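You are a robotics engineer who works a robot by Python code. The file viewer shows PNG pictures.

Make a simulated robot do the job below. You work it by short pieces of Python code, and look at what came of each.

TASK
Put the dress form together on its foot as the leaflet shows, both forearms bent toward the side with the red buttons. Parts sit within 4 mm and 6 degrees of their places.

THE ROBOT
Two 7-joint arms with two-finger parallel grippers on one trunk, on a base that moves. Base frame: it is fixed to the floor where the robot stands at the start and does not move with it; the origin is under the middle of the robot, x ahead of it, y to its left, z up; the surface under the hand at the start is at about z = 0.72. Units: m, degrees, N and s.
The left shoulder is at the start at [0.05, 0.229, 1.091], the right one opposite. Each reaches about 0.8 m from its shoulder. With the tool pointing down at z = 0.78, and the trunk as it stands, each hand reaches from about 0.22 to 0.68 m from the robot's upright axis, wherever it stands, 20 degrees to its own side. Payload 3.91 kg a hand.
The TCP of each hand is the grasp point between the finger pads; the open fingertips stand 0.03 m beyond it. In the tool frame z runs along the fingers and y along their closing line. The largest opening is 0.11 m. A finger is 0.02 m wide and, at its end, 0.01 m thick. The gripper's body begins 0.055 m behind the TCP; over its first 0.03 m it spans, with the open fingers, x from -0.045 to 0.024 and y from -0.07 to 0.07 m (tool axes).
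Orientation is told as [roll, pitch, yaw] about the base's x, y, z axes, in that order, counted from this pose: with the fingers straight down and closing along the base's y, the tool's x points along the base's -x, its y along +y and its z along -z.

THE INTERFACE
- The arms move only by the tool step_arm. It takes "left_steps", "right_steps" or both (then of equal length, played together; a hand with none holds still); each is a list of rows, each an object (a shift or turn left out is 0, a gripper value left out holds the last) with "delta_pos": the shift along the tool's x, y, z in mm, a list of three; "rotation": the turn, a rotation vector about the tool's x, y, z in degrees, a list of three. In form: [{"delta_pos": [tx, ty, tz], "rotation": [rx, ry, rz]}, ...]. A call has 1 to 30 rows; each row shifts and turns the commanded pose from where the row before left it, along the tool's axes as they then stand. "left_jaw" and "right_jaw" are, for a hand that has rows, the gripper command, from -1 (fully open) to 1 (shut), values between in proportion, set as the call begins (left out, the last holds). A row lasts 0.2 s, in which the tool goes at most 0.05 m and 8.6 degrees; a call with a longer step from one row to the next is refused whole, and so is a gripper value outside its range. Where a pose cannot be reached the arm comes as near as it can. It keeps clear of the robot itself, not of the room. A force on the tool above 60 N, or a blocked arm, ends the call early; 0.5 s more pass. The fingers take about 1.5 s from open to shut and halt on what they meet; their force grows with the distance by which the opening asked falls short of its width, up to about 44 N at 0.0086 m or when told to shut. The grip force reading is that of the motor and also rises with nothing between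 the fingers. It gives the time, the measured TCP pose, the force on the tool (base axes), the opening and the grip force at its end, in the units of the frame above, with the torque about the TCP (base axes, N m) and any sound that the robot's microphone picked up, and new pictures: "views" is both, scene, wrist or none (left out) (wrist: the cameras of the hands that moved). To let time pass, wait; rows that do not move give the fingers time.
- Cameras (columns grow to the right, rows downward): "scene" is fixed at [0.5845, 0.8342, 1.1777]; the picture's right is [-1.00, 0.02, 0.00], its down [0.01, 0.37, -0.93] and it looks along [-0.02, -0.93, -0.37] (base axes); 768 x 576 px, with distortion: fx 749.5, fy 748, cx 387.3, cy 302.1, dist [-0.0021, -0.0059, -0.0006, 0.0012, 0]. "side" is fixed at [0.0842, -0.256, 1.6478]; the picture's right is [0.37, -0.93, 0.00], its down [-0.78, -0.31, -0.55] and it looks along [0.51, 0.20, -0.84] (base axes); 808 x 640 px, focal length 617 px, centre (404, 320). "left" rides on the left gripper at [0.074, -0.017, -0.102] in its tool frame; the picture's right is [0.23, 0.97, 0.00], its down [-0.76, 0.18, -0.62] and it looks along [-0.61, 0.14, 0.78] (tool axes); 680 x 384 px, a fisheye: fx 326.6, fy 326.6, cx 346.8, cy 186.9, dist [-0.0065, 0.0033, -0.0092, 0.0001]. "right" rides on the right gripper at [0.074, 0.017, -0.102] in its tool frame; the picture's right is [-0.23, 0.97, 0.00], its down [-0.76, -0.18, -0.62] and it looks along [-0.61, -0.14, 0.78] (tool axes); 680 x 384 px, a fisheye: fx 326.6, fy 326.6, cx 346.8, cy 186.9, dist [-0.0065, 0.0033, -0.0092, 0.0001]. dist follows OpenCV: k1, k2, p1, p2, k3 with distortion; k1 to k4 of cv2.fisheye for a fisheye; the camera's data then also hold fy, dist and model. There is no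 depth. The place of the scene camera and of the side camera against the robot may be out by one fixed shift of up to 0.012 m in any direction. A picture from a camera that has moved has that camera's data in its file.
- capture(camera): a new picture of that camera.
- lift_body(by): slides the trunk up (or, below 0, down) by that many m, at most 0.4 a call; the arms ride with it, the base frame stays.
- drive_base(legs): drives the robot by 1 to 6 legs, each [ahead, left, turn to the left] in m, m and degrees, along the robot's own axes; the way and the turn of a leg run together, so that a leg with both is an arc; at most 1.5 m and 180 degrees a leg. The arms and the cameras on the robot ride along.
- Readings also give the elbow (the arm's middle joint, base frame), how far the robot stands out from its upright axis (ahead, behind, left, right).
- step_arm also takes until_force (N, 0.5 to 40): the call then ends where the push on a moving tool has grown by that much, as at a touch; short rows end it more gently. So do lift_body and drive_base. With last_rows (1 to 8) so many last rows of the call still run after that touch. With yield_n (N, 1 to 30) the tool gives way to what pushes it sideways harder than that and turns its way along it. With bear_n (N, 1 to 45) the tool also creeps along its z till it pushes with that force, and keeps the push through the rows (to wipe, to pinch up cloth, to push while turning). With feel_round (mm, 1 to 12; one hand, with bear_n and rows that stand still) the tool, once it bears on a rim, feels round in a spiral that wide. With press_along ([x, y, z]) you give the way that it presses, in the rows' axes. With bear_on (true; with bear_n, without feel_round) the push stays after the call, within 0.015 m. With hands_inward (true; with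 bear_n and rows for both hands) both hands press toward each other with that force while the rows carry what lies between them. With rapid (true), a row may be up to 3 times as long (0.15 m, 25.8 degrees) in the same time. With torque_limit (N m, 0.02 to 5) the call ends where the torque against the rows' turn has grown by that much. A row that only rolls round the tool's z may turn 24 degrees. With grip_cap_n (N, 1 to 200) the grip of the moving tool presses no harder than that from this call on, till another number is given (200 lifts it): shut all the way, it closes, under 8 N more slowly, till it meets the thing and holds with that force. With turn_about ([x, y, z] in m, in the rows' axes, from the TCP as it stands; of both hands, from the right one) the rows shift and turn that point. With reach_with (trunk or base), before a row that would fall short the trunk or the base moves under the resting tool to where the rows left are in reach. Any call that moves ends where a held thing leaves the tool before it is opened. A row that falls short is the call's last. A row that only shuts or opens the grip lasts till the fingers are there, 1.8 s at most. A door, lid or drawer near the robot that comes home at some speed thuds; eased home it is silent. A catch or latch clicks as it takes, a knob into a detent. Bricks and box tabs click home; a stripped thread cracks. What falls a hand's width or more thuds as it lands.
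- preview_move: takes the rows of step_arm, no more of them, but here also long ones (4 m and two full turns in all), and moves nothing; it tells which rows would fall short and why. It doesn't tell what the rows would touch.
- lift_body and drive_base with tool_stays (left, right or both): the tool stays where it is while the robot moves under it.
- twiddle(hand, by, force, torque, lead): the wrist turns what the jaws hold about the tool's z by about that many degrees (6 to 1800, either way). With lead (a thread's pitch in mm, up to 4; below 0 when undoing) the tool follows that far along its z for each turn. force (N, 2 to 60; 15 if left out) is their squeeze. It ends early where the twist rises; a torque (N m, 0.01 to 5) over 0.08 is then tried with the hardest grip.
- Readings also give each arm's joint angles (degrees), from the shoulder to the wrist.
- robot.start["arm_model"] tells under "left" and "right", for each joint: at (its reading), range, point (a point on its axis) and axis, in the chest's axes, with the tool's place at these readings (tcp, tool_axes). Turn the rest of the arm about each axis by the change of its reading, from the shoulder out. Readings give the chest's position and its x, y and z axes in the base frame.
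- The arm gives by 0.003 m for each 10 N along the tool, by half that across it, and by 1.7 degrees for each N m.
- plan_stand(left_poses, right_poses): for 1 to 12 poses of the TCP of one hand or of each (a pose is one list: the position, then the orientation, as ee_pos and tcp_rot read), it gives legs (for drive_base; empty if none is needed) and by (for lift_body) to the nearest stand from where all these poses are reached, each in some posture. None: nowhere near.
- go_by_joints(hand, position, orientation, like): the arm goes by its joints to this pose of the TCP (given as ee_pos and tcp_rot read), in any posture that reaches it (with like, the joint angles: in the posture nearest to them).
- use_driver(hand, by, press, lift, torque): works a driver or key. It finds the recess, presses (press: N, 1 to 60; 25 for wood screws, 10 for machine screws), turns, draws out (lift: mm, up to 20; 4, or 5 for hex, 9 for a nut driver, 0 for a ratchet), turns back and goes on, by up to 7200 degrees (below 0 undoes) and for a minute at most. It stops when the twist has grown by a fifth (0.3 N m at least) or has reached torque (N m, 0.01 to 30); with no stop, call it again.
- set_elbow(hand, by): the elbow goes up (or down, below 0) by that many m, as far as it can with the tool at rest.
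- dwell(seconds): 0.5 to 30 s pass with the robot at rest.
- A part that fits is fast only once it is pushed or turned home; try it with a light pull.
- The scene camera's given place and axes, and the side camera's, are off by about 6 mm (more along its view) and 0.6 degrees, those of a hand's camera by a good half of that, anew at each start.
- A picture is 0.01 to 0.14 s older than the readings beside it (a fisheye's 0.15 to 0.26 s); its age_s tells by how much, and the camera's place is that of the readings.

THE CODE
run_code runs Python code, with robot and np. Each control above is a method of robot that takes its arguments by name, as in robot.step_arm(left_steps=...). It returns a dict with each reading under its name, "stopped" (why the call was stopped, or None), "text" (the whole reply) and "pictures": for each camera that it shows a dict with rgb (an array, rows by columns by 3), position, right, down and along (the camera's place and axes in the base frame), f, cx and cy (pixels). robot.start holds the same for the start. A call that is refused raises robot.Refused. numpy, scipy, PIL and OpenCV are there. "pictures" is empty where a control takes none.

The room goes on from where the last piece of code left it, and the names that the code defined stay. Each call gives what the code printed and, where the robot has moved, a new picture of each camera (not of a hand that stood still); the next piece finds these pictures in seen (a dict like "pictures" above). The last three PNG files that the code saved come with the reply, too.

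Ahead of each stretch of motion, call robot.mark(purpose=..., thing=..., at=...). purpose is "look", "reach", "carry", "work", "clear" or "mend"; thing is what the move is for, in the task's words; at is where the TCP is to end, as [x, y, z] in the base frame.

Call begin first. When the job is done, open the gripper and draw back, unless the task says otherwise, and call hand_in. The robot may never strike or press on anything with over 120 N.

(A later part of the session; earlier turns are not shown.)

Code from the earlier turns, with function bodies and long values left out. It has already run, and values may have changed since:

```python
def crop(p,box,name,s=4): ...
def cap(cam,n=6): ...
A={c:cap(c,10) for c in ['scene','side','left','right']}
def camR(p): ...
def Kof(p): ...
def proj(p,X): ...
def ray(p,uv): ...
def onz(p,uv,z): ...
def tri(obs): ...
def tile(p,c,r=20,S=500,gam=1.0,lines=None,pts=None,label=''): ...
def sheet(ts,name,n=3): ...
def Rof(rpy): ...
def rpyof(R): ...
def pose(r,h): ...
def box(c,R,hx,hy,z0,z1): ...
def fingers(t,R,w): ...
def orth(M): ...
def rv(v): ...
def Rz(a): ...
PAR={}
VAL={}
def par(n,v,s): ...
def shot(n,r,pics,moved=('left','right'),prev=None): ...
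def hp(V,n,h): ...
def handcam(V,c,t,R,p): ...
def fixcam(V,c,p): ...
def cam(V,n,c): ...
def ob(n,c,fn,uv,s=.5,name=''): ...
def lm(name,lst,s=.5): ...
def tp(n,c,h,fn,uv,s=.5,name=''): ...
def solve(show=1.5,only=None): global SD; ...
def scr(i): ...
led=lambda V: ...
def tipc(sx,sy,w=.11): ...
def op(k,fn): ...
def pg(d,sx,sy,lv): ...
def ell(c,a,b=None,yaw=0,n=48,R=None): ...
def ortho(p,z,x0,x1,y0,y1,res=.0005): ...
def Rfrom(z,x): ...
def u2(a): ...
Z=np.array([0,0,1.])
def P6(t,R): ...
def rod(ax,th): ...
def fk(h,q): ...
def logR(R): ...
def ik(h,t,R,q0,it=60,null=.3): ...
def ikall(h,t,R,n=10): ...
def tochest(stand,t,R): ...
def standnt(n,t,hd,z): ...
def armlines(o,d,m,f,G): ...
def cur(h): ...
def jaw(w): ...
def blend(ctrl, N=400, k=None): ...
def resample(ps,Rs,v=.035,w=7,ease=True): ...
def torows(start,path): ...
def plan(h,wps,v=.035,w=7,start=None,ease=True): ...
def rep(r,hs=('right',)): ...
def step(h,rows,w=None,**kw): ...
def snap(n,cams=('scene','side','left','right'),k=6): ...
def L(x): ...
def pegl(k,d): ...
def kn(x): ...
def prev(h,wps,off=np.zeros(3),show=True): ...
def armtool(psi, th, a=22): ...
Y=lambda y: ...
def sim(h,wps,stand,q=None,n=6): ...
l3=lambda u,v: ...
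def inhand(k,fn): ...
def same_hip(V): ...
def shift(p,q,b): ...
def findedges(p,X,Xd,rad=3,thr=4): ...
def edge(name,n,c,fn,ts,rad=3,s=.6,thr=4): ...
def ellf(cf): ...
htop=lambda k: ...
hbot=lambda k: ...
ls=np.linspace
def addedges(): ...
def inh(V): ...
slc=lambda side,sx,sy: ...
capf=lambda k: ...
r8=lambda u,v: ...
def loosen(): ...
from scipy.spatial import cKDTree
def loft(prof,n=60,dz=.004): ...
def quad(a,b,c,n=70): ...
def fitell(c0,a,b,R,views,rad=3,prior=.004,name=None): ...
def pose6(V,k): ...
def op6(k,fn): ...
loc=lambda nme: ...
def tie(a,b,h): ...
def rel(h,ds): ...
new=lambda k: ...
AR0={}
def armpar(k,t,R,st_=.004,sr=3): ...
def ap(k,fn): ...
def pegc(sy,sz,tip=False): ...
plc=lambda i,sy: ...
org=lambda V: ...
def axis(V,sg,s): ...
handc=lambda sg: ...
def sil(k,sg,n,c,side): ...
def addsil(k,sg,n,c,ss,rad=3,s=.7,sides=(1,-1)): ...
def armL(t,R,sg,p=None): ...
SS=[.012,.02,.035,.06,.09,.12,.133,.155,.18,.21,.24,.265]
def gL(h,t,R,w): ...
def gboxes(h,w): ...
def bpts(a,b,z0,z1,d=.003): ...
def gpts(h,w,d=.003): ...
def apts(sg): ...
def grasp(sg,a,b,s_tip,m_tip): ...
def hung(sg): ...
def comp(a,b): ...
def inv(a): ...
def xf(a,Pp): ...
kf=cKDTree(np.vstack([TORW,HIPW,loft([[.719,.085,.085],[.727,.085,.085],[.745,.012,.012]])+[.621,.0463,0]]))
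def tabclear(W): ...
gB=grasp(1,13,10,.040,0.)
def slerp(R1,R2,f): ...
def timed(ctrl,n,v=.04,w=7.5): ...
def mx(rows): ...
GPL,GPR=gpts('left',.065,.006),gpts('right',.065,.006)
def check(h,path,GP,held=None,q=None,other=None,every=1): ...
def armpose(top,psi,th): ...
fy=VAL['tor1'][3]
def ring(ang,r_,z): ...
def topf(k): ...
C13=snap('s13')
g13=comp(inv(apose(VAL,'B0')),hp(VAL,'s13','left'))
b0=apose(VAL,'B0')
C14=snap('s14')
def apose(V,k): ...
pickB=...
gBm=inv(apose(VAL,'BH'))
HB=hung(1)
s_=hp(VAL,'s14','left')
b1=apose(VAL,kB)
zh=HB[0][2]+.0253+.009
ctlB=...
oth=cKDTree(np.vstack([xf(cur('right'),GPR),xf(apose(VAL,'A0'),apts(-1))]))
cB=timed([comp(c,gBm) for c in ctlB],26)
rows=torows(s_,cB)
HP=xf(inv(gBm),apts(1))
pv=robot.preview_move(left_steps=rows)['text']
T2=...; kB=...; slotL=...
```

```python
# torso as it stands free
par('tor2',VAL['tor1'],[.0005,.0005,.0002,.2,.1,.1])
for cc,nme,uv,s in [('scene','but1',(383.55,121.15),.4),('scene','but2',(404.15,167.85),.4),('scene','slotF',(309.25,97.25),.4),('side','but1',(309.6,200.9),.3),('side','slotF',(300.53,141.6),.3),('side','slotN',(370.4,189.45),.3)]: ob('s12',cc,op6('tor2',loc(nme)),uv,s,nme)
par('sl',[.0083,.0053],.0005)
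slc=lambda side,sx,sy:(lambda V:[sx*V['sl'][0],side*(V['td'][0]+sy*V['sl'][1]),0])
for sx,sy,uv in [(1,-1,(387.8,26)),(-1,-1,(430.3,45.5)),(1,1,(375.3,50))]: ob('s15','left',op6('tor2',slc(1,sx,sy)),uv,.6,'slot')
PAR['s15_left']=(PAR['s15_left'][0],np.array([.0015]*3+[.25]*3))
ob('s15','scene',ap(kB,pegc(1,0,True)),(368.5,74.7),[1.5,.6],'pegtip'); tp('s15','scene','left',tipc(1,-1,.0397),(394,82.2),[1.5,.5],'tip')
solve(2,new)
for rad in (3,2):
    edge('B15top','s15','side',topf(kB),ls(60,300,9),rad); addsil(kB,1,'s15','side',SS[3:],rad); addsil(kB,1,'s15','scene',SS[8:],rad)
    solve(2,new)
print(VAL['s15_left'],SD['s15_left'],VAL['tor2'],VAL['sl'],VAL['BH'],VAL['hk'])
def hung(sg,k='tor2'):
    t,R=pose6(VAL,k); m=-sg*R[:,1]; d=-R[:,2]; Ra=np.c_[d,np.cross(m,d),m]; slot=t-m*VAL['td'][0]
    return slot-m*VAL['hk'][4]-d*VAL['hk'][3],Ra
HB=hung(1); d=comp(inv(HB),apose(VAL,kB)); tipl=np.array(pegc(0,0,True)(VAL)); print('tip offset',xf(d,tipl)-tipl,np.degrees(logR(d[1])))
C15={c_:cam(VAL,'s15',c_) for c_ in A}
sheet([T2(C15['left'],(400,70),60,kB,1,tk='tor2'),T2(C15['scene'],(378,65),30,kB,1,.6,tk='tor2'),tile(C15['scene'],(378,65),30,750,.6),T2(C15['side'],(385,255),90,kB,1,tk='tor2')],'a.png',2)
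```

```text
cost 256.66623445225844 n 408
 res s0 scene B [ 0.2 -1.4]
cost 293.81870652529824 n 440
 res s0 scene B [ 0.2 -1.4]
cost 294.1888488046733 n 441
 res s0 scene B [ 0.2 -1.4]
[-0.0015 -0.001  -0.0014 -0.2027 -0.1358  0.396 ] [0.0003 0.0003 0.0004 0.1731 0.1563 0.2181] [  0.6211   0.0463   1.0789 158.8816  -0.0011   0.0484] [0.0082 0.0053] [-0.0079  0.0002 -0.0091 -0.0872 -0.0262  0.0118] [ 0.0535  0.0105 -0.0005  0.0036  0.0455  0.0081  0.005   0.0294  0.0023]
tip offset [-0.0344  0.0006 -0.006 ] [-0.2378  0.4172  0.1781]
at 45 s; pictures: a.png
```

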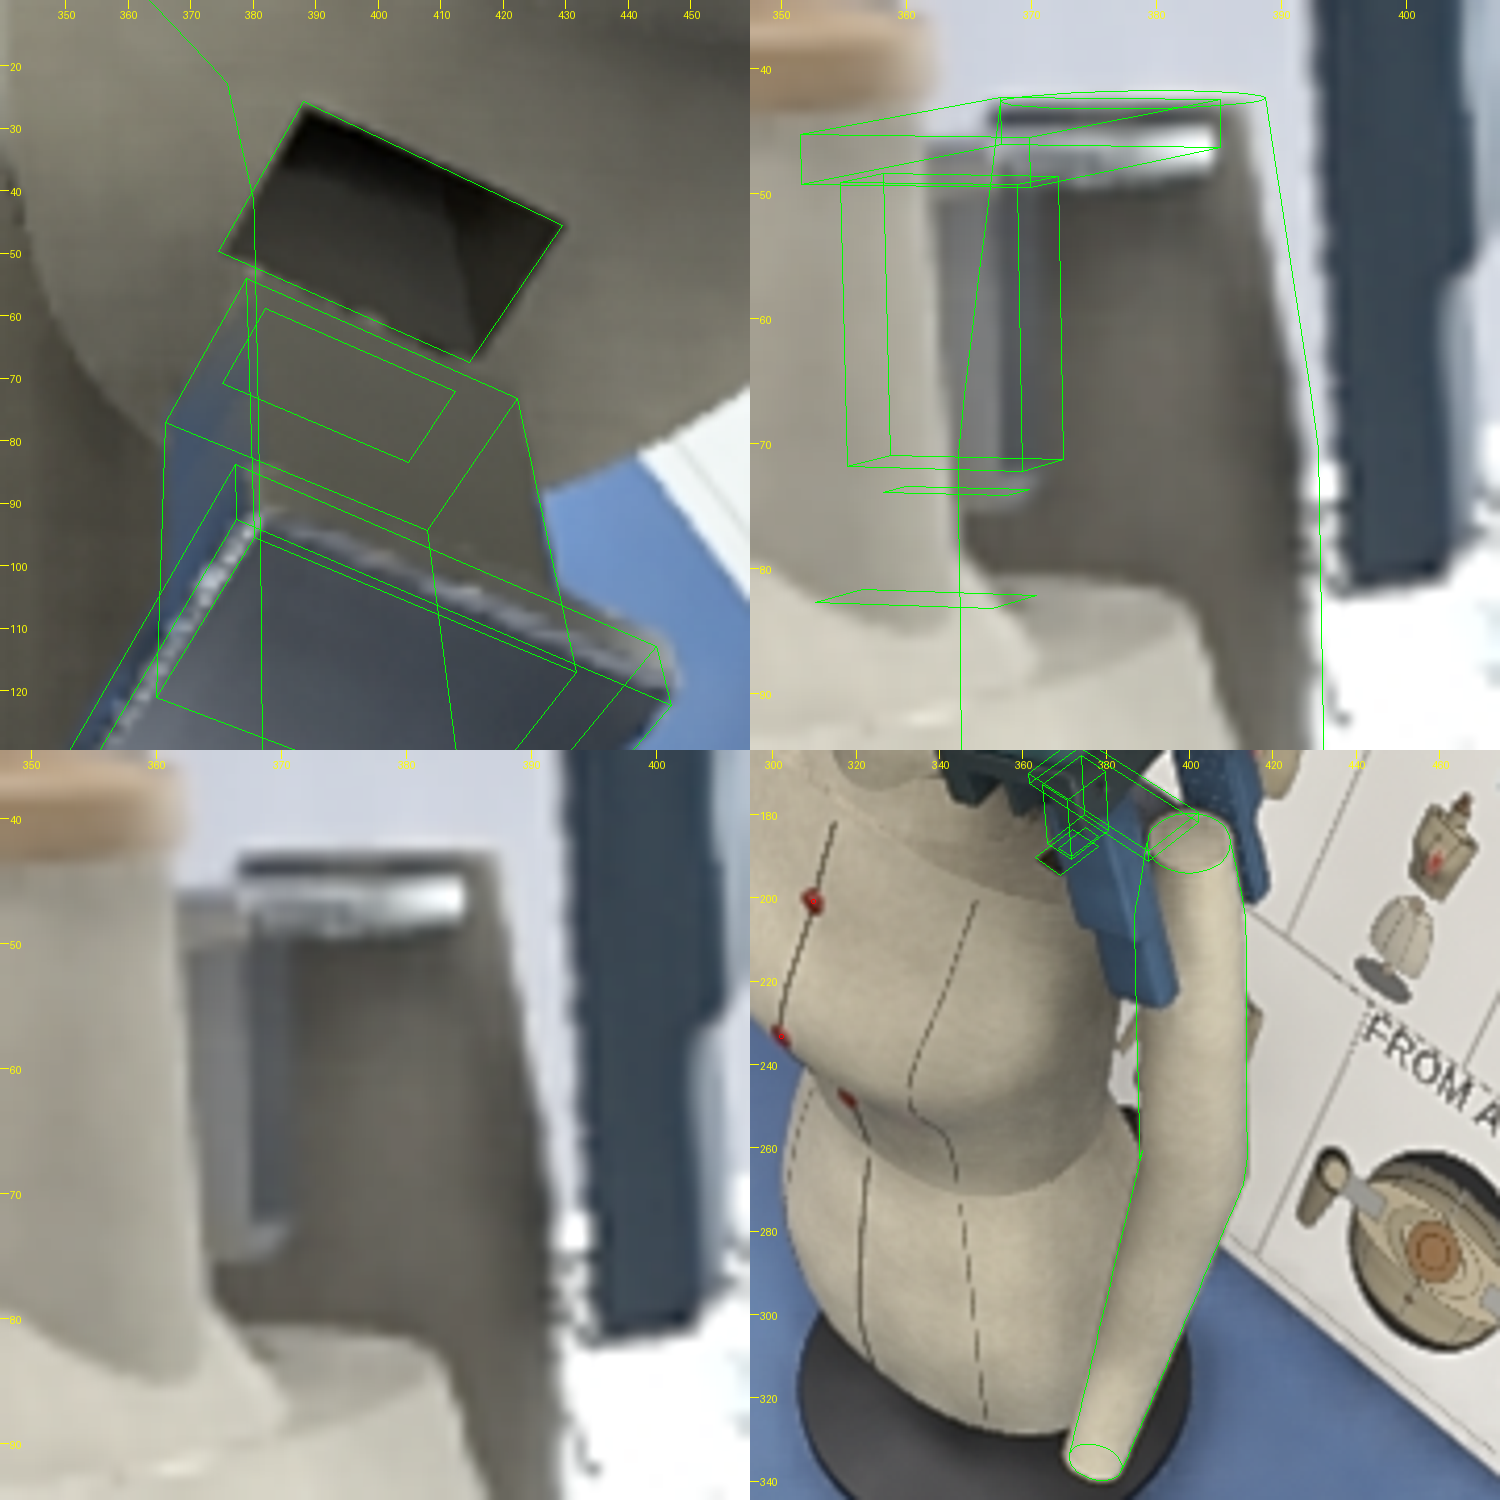

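```python
s_=hp(VAL,'s15','left'); gBm=inv(apose(VAL,'BH')); PL=VAL['hk'][7]-VAL['hk'][3]
tg=comp((HB[0]+Z*(PL+.003)+HB[1][:,1]*.0004,HB[1]),gBm)
rows,_=plan('left',[tg],v=.005,start=s_,ease=False)
r=step('left',rows)
C16=snap('s16'); loosen(); kB=('BH','s16','left'); VAL['s16_left']=VAL['s15_left'].copy()
C16={c_:cam(VAL,'s16',c_) for c_ in A}
sheet([T2(C16['left'],(400,70),45,kB,1,tk='tor2'),tile(C16['left'],(400,70),45,750,.7),T2(C16['scene'],(378,65),30,kB,1,.6,tk='tor2'),T2(C16['side'],(390,190),30,kB,1,tk='tor2')],'a.png',2)
```

```text
t 46.1 stopped None chest [0.1207, 0.0473, 1.2463]
left [0.5828, -0.0517, 1.1012] [-0.4, -13.3, -101.7] F [-0.3, 0.4, -0.7] T [0.0, -0.02, 0.01] w 0.0397 43.9 q [87.8, 1.8, -79.3, 74.4, 92.0, -88.3, -29.4]
["left joints allow a turn about the tool's z of: [140.0, -200.0]", 'stops so far: 1']
at 46 s; pictures: scene, left, side, a.png
```

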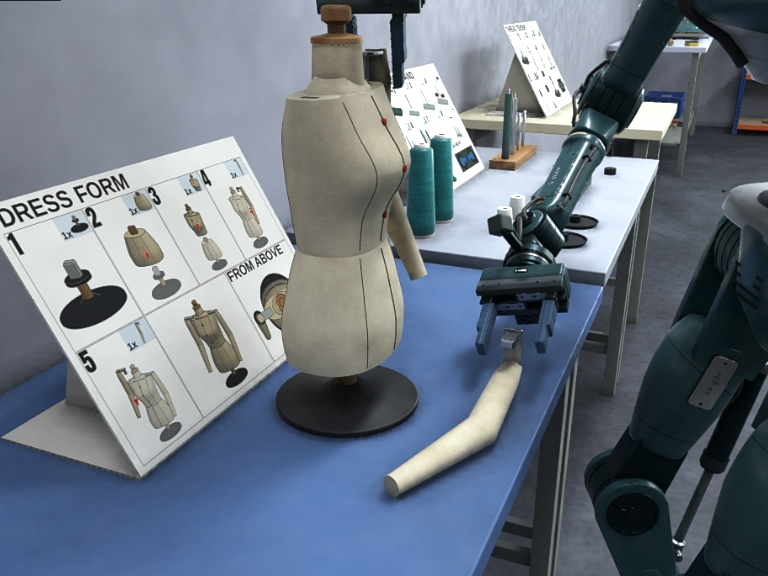

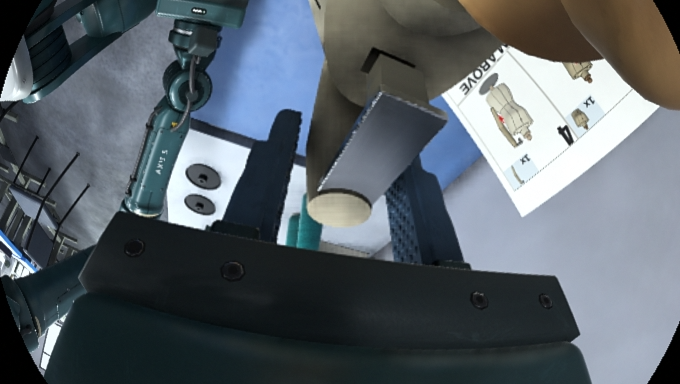

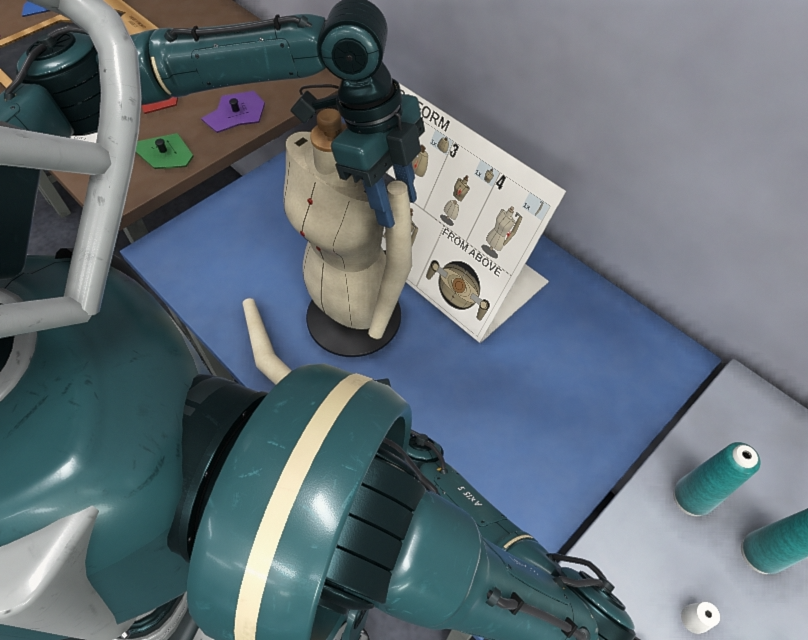

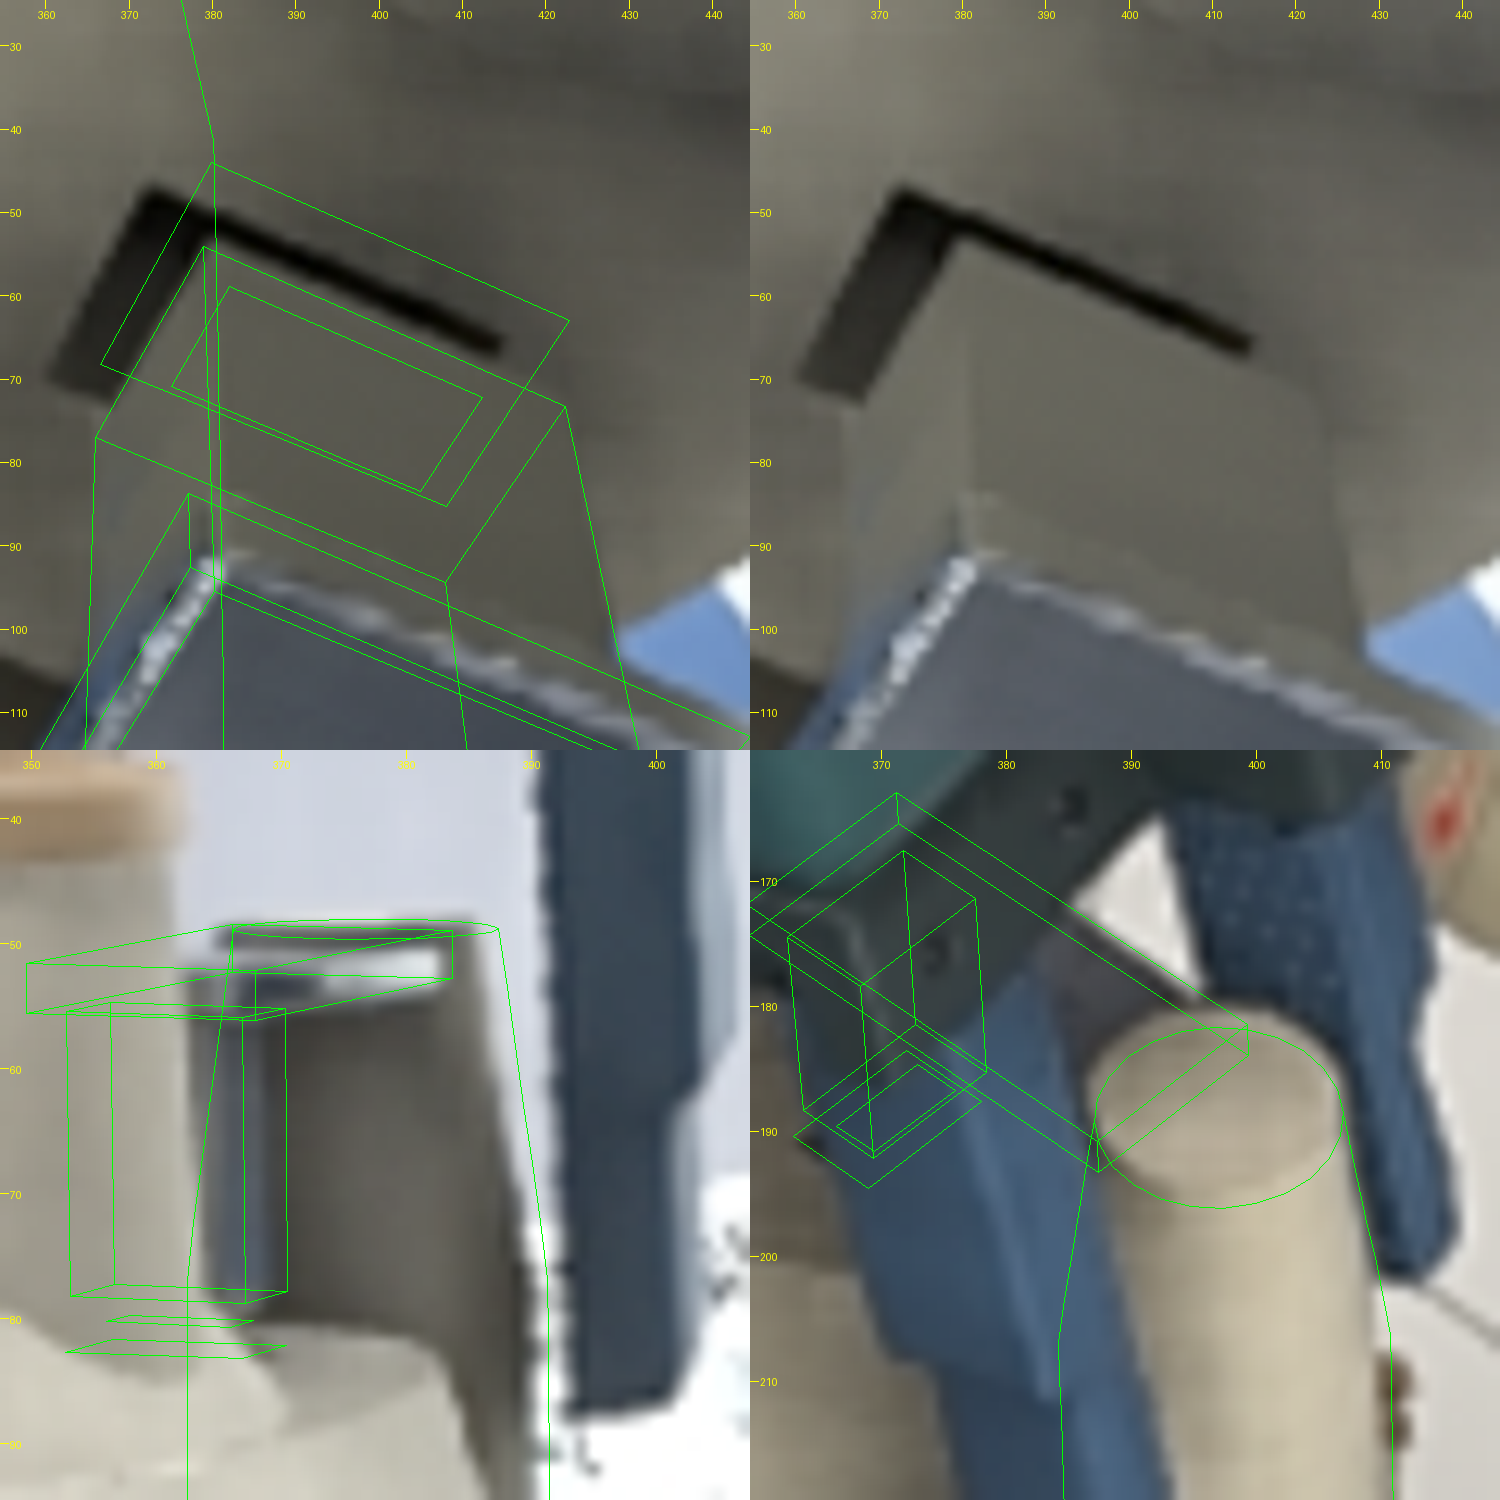

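```python
def tipoff(k,H): 
    d=comp(inv(H),apose(VAL,k)); tl_=np.array(pegc(0,0,True)(VAL)); o=xf(d,tl_)-tl_; print('tip offset',o,np.degrees(logR(d[1]))); return o
tipoff(kB,HB)
for sx,sy,uv in [(1,-1,(372.3,46.3)),(-1,-1,(415.4,65)),(1,1,(359.6,70))]: ob('s16','left',op6('tor2',slc(1,sx,sy)),uv,.6,'slot')
PAR['s16_left']=(PAR['s16_left'][0],np.array([.0015]*3+[.25]*3))
tp('s16','scene','left',tipc(1,-1,.0397),(392.7,88.2),[1,.5],'tip')
ob('s16','scene',ap(kB,pegc(1,-1)),(369,78),[.4,2]);ob('s15','scene',ap(('BH','s15','left'),pegc(1,-1)),(371,72.3),[.4,.6]);ob('s15','scene',ap(('BH','s15','left'),pegc(1,1)),(367.6,72.7),[.4,.6])
solve(2,new)
for rad in (3,2):
    edge('B16top','s16','side',topf(kB),ls(60,300,9),rad); addsil(kB,1,'s16','side',SS[3:],rad); addsil(kB,1,'s16','scene',SS[8:],rad)
    solve(2,new)
print(VAL['s16_left'],VAL['s15_left'],VAL['tor2']); HB=hung(1); tipoff(('BH','s15','left'),HB); o=tipoff(kB,HB)
print(shift(C15['scene'],C16['scene'],(275,85,385,190)),shift(C15['side'],C16['side'],(291,133,310,149)))
```

```text
tip offset [-0.0281 -0.0001 -0.0012] [ 0.3102  0.1876 -0.4371]
cost 323.6983427489291 n 455
 res s0 scene B [ 0.2 -1.4]
 res s15 left slot [-1.2  0. ]
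 res s15 left slot [-1.2 -0.3]
 res s16 scene  [-0.9 -0.7]
 res s15 scene  [ 1.1 -0.7]
 res s15 scene  [ 1.2 -0.1]
cost 367.9487364711045 n 486
 res s0 scene B [ 0.2 -1.4]
 res s15 left slot [-1.5  0. ]
 res s15 left slot [-1.3 -0.3]
 res s16 scene  [-0.8 -0.2]
 res s15 scene  [ 1.2 -0.7]
 res s15 scene  [ 1.3 -0.2]
cost 343.02673398378585 n 487
 res s0 scene B [ 0.2 -1.4]
 res s15 left slot [-1.5  0. ]
 res s15 left slot [-1.3 -0.3]
 res s16 scene  [-0.8 -0.1]
 res s15 scene  [ 1.2 -0.7]
 res s15 scene  [ 1.3 -0.2]
[ 0.0008  0.0003 -0.0011 -0.1492  0.3202 -0.0498] [-0.0013 -0.0008 -0.0014 -0.1071 -0.0388  0.1924] [  0.6212   0.0464   1.0789 158.9207  -0.0031   0.0519]
tip offset [-0.0341  0.0003 -0.0061] [0.1163 0.4596 0.2685]
tip offset [-0.028  -0.002   0.0004] [ 0.9068  0.4026 -0.0273]
(array([0.0022, 0.0036]), 0.998830973964395) (array([-0.0008,  0.0196]), 0.9992801788640392)
at 46 s; pictures: none, as the robot has not moved
```

```python
dv=HB[1]@np.array([.8,1.7,-.3])
r=step('left',rel('left',[dv,[0,0,-3]]+[[0,0,-4.8]]*6),until_force=5)
C17=snap('s17'); loosen(); kB=('BH','s17','left'); VAL['s17_left']=(VAL['s15_left']+VAL['s16_left'])/2
C17={c_:cam(VAL,'s17',c_) for c_ in A}; tipoff(kB,HB)
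print(shift(C15['scene'],C17['scene'],(275,85,360,190)),shift(C15['side'],C17['side'],(302,193,316,208)))
sheet([T2(C17['left'],(400,100),60,kB,1,tk='tor2'),tile(C17['left'],(400,100),60,750,.7),tile(C17['scene'],(378,75),30,750,.6),T2(C17['side'],(385,190),40,kB,1,tk='tor2')],'a.png',2)
```

```text
t 47.5 stopped stopped in row 5 (left hand): the force on the tool changed by as much as was asked; the commanded pose now lies on the row's line, as far along as the tool got chest [0.1207, 0.0474, 1.2463]
left [0.5792, -0.0504, 1.0962] [-0.4, -13.3, -101.8] F [-0.2, -1.0, 0.4] T [-0.01, -0.02, 0.01] w 0.0397 43.5 q [87.2, 2.1, -79.5, 75.2, 91.4, -87.9, -29.0]
["left joints allow a turn about the tool's z of: [140.0, -200.0]", 'stops so far: 1', "stopped in row 5 (left hand): the force on the tool changed by as much as was asked; the commanded pose now lies on the row's line, as far along as the tool got"]
tip offset [-0.023   0.0023 -0.0004] [ 0.832   0.32   -0.1094]
(array([-0.0008,  0.0562]), 0.9964478843729795) (array([-0.0291, -0.0262]), 0.9985306306396058)
at 47 s; pictures: scene, left, side, a.png
```

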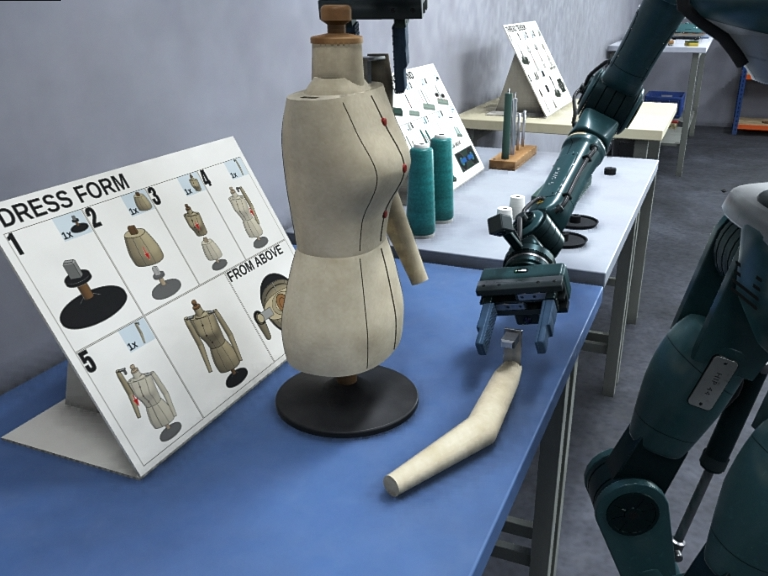

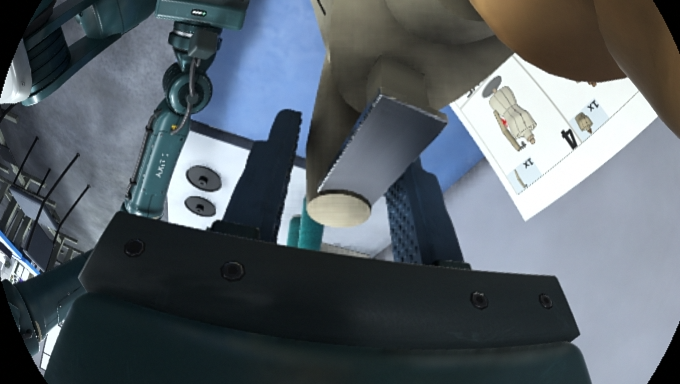

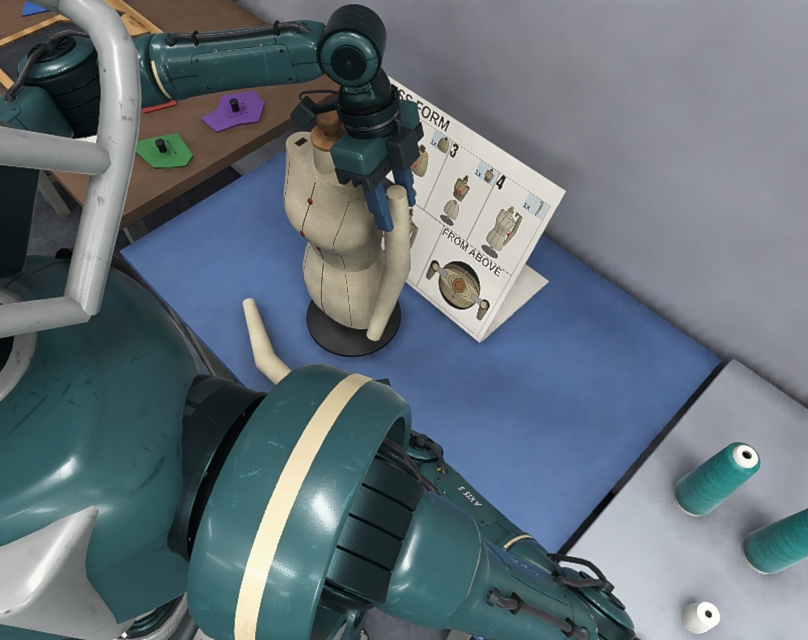

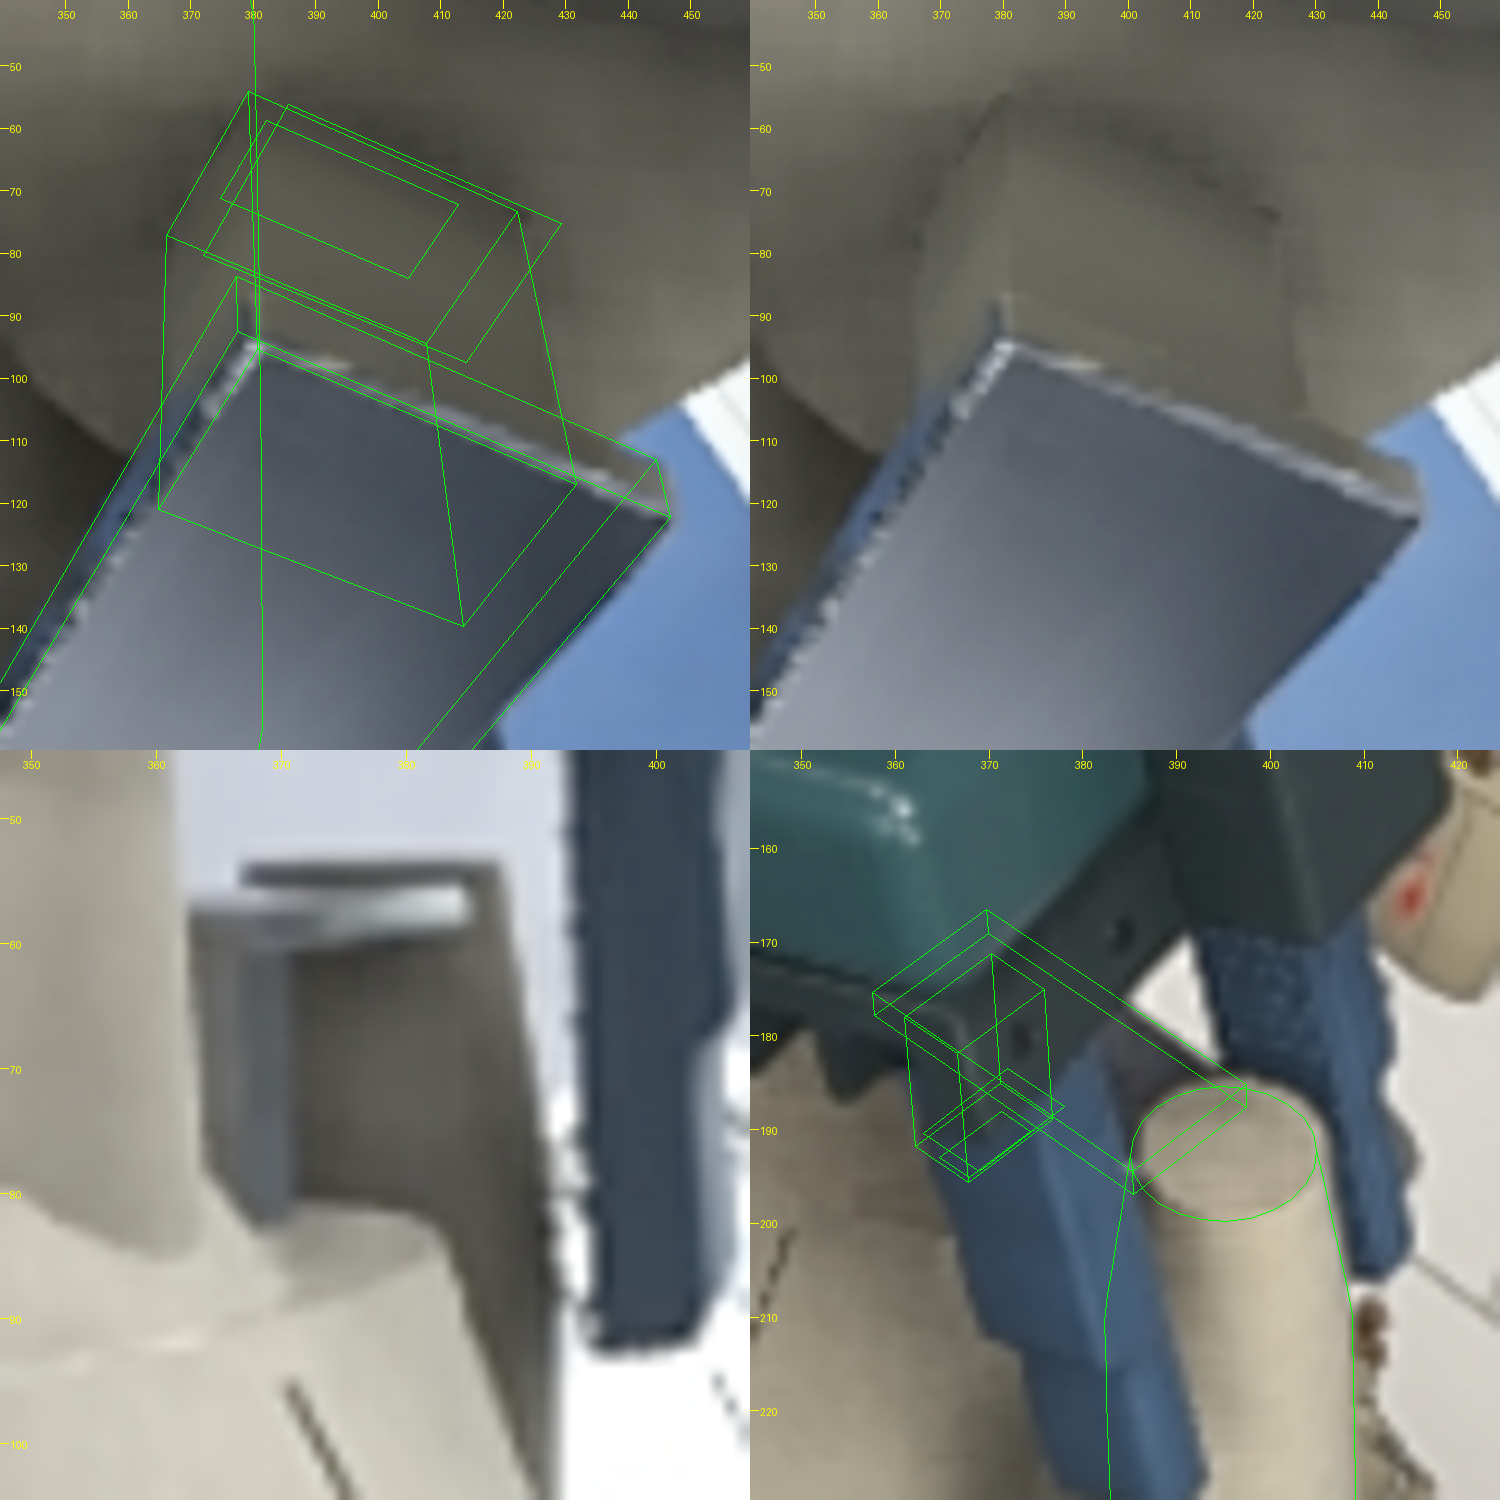

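```python
def capf_(cam_,n=16):
    return np.mean([robot.capture(camera=cam_)['pictures'][cam_]['rgb'].astype(float) for i in range(n)],0)
def enh(p,im,lo,hi): q=dict(p); q['rgb']=np.clip((im-lo)/(hi-lo)*255,0,255).astype(np.uint8); return q
im=capf_('left'); print(np.percentile(im[45:85,362:430],[1,50,99]))
lo,hi=np.percentile(im[48:85,362:430],[0,99])
im16=C16['left']['rgb'].astype(float)
sheet([tile(enh(C17['left'],im,lo-3,hi+3),(396,72),38,900),tile(enh(C16['left'],im16,15,95),(396,72),38,900)],'a.png',2)
print(shift(C16['left'],C17['left'],(312,180,372,225)),shift(C16['left'],C17['left'],(372,85,430,125)))
print(shift(C16['scene'],C17['scene'],(364,44,388,60)),shift(C16['side'],C17['side'],(370,160,410,215)))
```

```text
[39.9744 57.6875 82.1762]
(array([-0.2718,  0.7971]), 0.9886269773470858) (array([0.1721, 2.5228]), 0.8344704510030647)
(array([2.1764, 4.843 ]), 0.9803229097327906) (array([-0.8582,  4.348 ]), 0.9931233872200204)
at 47 s; pictures: a.png
```

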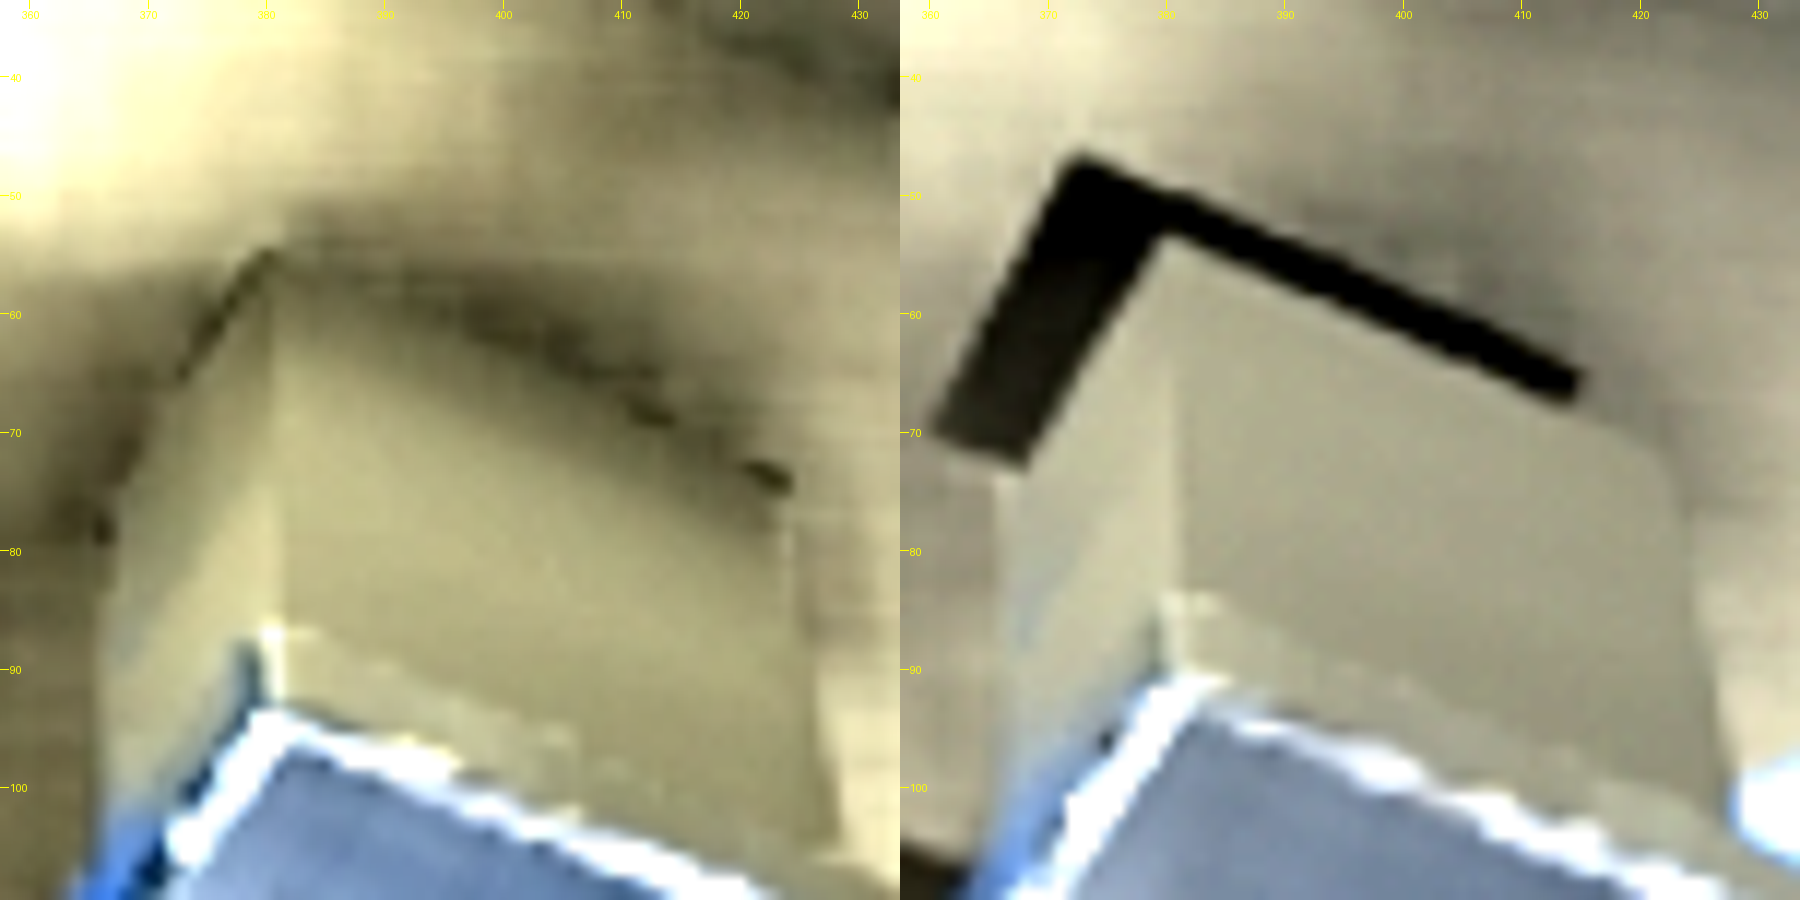

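```python
tH,RH=apose(VAL,'BH'); tipT=tH+RH@np.array(pegc(0,0,True)(VAL)); t,R=cur('left'); dn=R.T@-Z
w_=-.3*dn+.12*RH[:,1]
robot.mark(purpose='work',thing='left arm of the dress form',at=L(t-Z*.023))
r=step('left',[{'rotation':L(w_)}]*3+[{}]*6,bear_n=5,press_along=L(dn),turn_about=L(tipT))
C18=snap('s18',k=10); loosen(); kB=('BH','s18','left'); VAL['s18_left']=(VAL['s15_left']+VAL['s16_left'])/2
C18={c_:cam(VAL,'s18',c_) for c_ in A}; tipoff(kB,HB)
print(shift(C15['scene'],C18['scene'],(275,85,360,190)),shift(C15['side'],C18['side'],(302,193,316,208)),shift(C17['left'],C18['left'],(312,180,372,225)))
sheet([T2(C18['left'],(400,100),60,kB,1,tk='tor2'),tile(enh(C18['left'],C18['left']['rgb'].astype(float),25,100),(396,85),45,750),tile(C18['scene'],(378,75),30,750,.6),T2(C18['side'],(385,190),40,kB,1,tk='tor2')],'a.png',2)
```

```text
t 49.6 stopped None chest [0.1207, 0.0474, 1.2463]
left [0.5806, -0.0508, 1.0804] [-0.8, -13.4, -100.6] F [-0.5, -0.6, -1.3] T [0.0, -0.02, 0.02] w 0.0397 43.9 q [85.6, 2.1, -80.2, 75.1, 90.4, -86.8, -28.4]
['left_mean force: [0.0, -0.77, -0.2]', 'right_mean force: [0.24, 0.19, 0.08]', "left joints allow a turn about the tool's z of: [140.0, -200.0]", 'stops so far: 1']
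tip offset [-0.0069  0.0011 -0.0003] [-0.2254  0.4088  0.2271]
(array([0.0013, 0.1114]), 0.9843600258492838) (array([-0.1289, -0.1471]), 0.9861309457296571) (array([-0.02  ,  0.0469]), 0.9970292055132641)
at 50 s; pictures: scene, left, side, a.png
```

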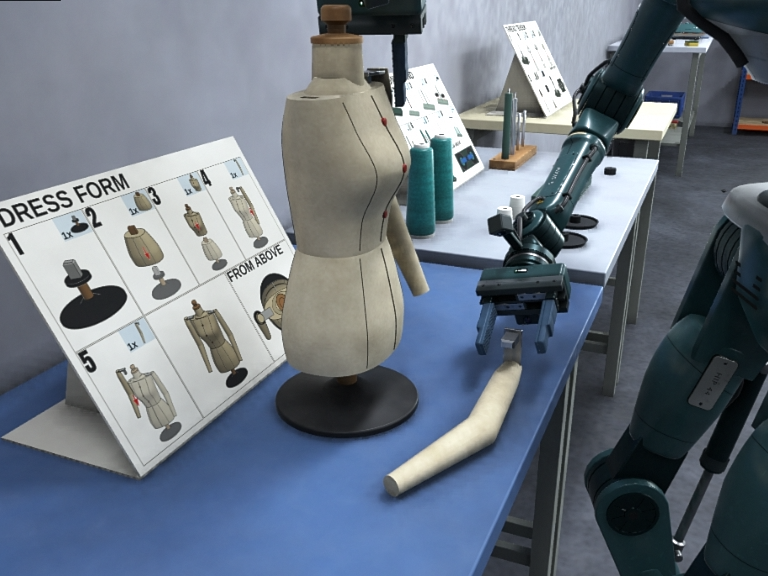

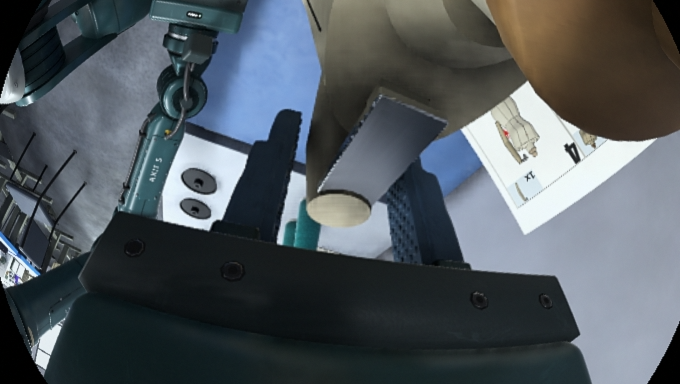

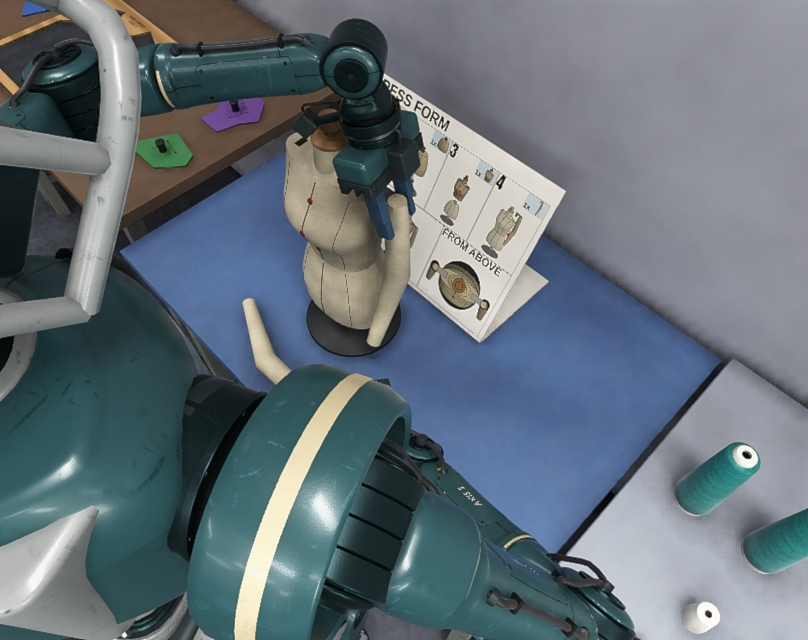

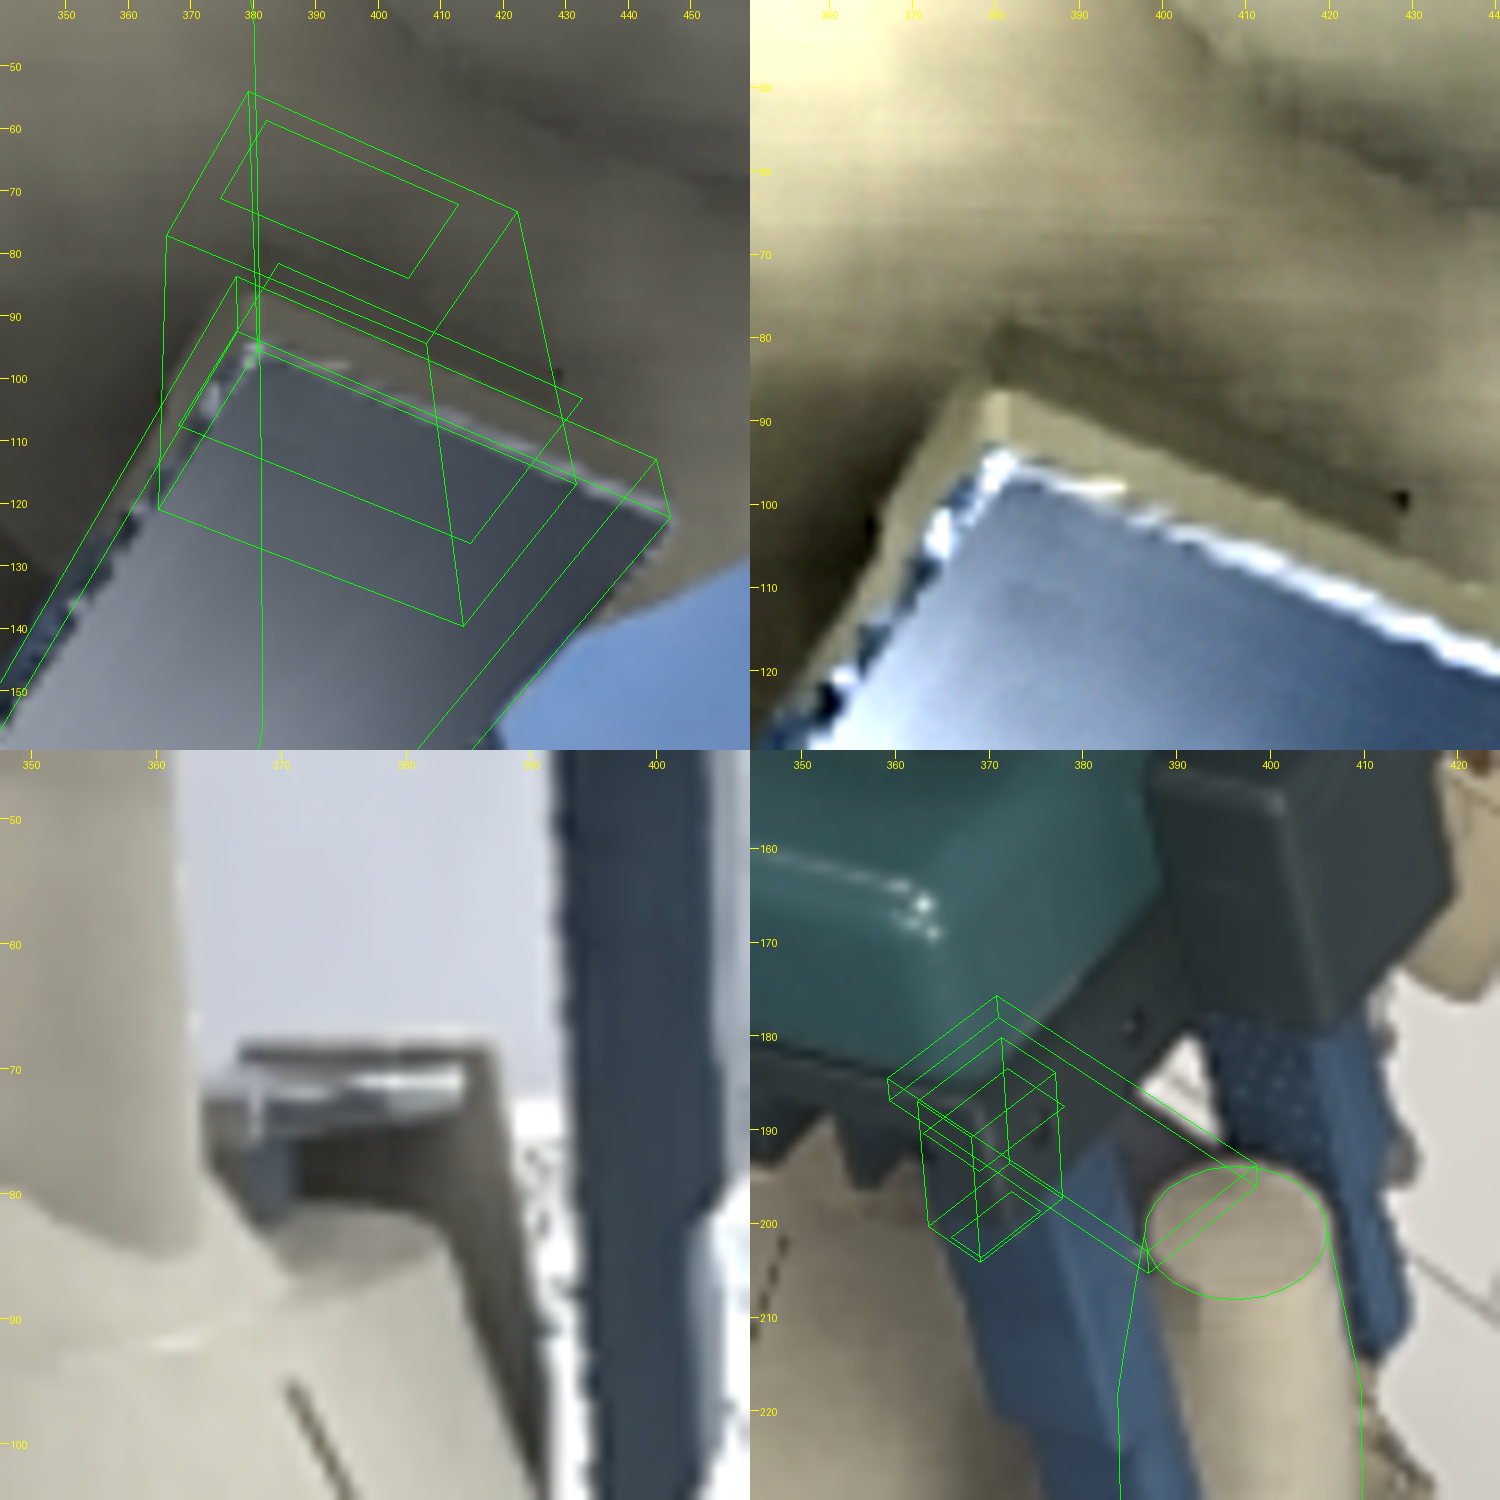

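```python
t,R=cur('left'); dn=R.T@-Z
r=step('left',[{'delta_pos':L(dn*2)}]*2+[{}]*4,bear_n=5,press_along=L(dn))
C19=snap('s19',k=10); loosen(); kB=('BH','s19','left'); VAL['s19_left']=(VAL['s15_left']+VAL['s16_left'])/2
C19={c_:cam(VAL,'s19',c_) for c_ in A}; tipoff(kB,HB)
print(shift(C15['scene'],C19['scene'],(275,85,360,190)),shift(C15['side'],C19['side'],(302,193,316,208)),shift(C17['left'],C19['left'],(312,180,372,225)))
sheet([T2(C19['left'],(400,100),60,kB,1,tk='tor2'),tile(enh(C19['left'],C19['left']['rgb'].astype(float),25,100),(396,105),55,750),tile(C19['scene'],(378,75),30,750,.6,slotL('tor2')),T2(C19['side'],(385,190),40,kB,1,tk='tor2')],'a.png',2)
```

```text
t 51.1 stopped None chest [0.1218, 0.047, 1.2457]
left [0.5802, -0.0508, 1.0738] [-0.8, -13.3, -100.7] F [-0.8, -1.1, 5.1] T [0.08, -0.11, -0.02] w 0.0397 43.5 q [84.9, 2.1, -80.6, 75.2, 89.6, -86.2, -28.4]
['left_mean force: [-0.16, -1.01, 3.68]', 'right_mean force: [0.1, 0.06, 0.22]', "left joints allow a turn about the tool's z of: [140.0, -200.0]", 'stops so far: 1']
tip offset [ 0.0002  0.0019 -0.0005] [-0.1739  0.2889  0.1927]
(array([ 0.1235, -0.1112]), 0.9759289841675035) (array([-0.0037, -0.0179]), 0.9992441667930814) (array([0.0102, 0.1094]), 0.9962149558209142)
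at 51 s; pictures: scene, left, side, a.png
```

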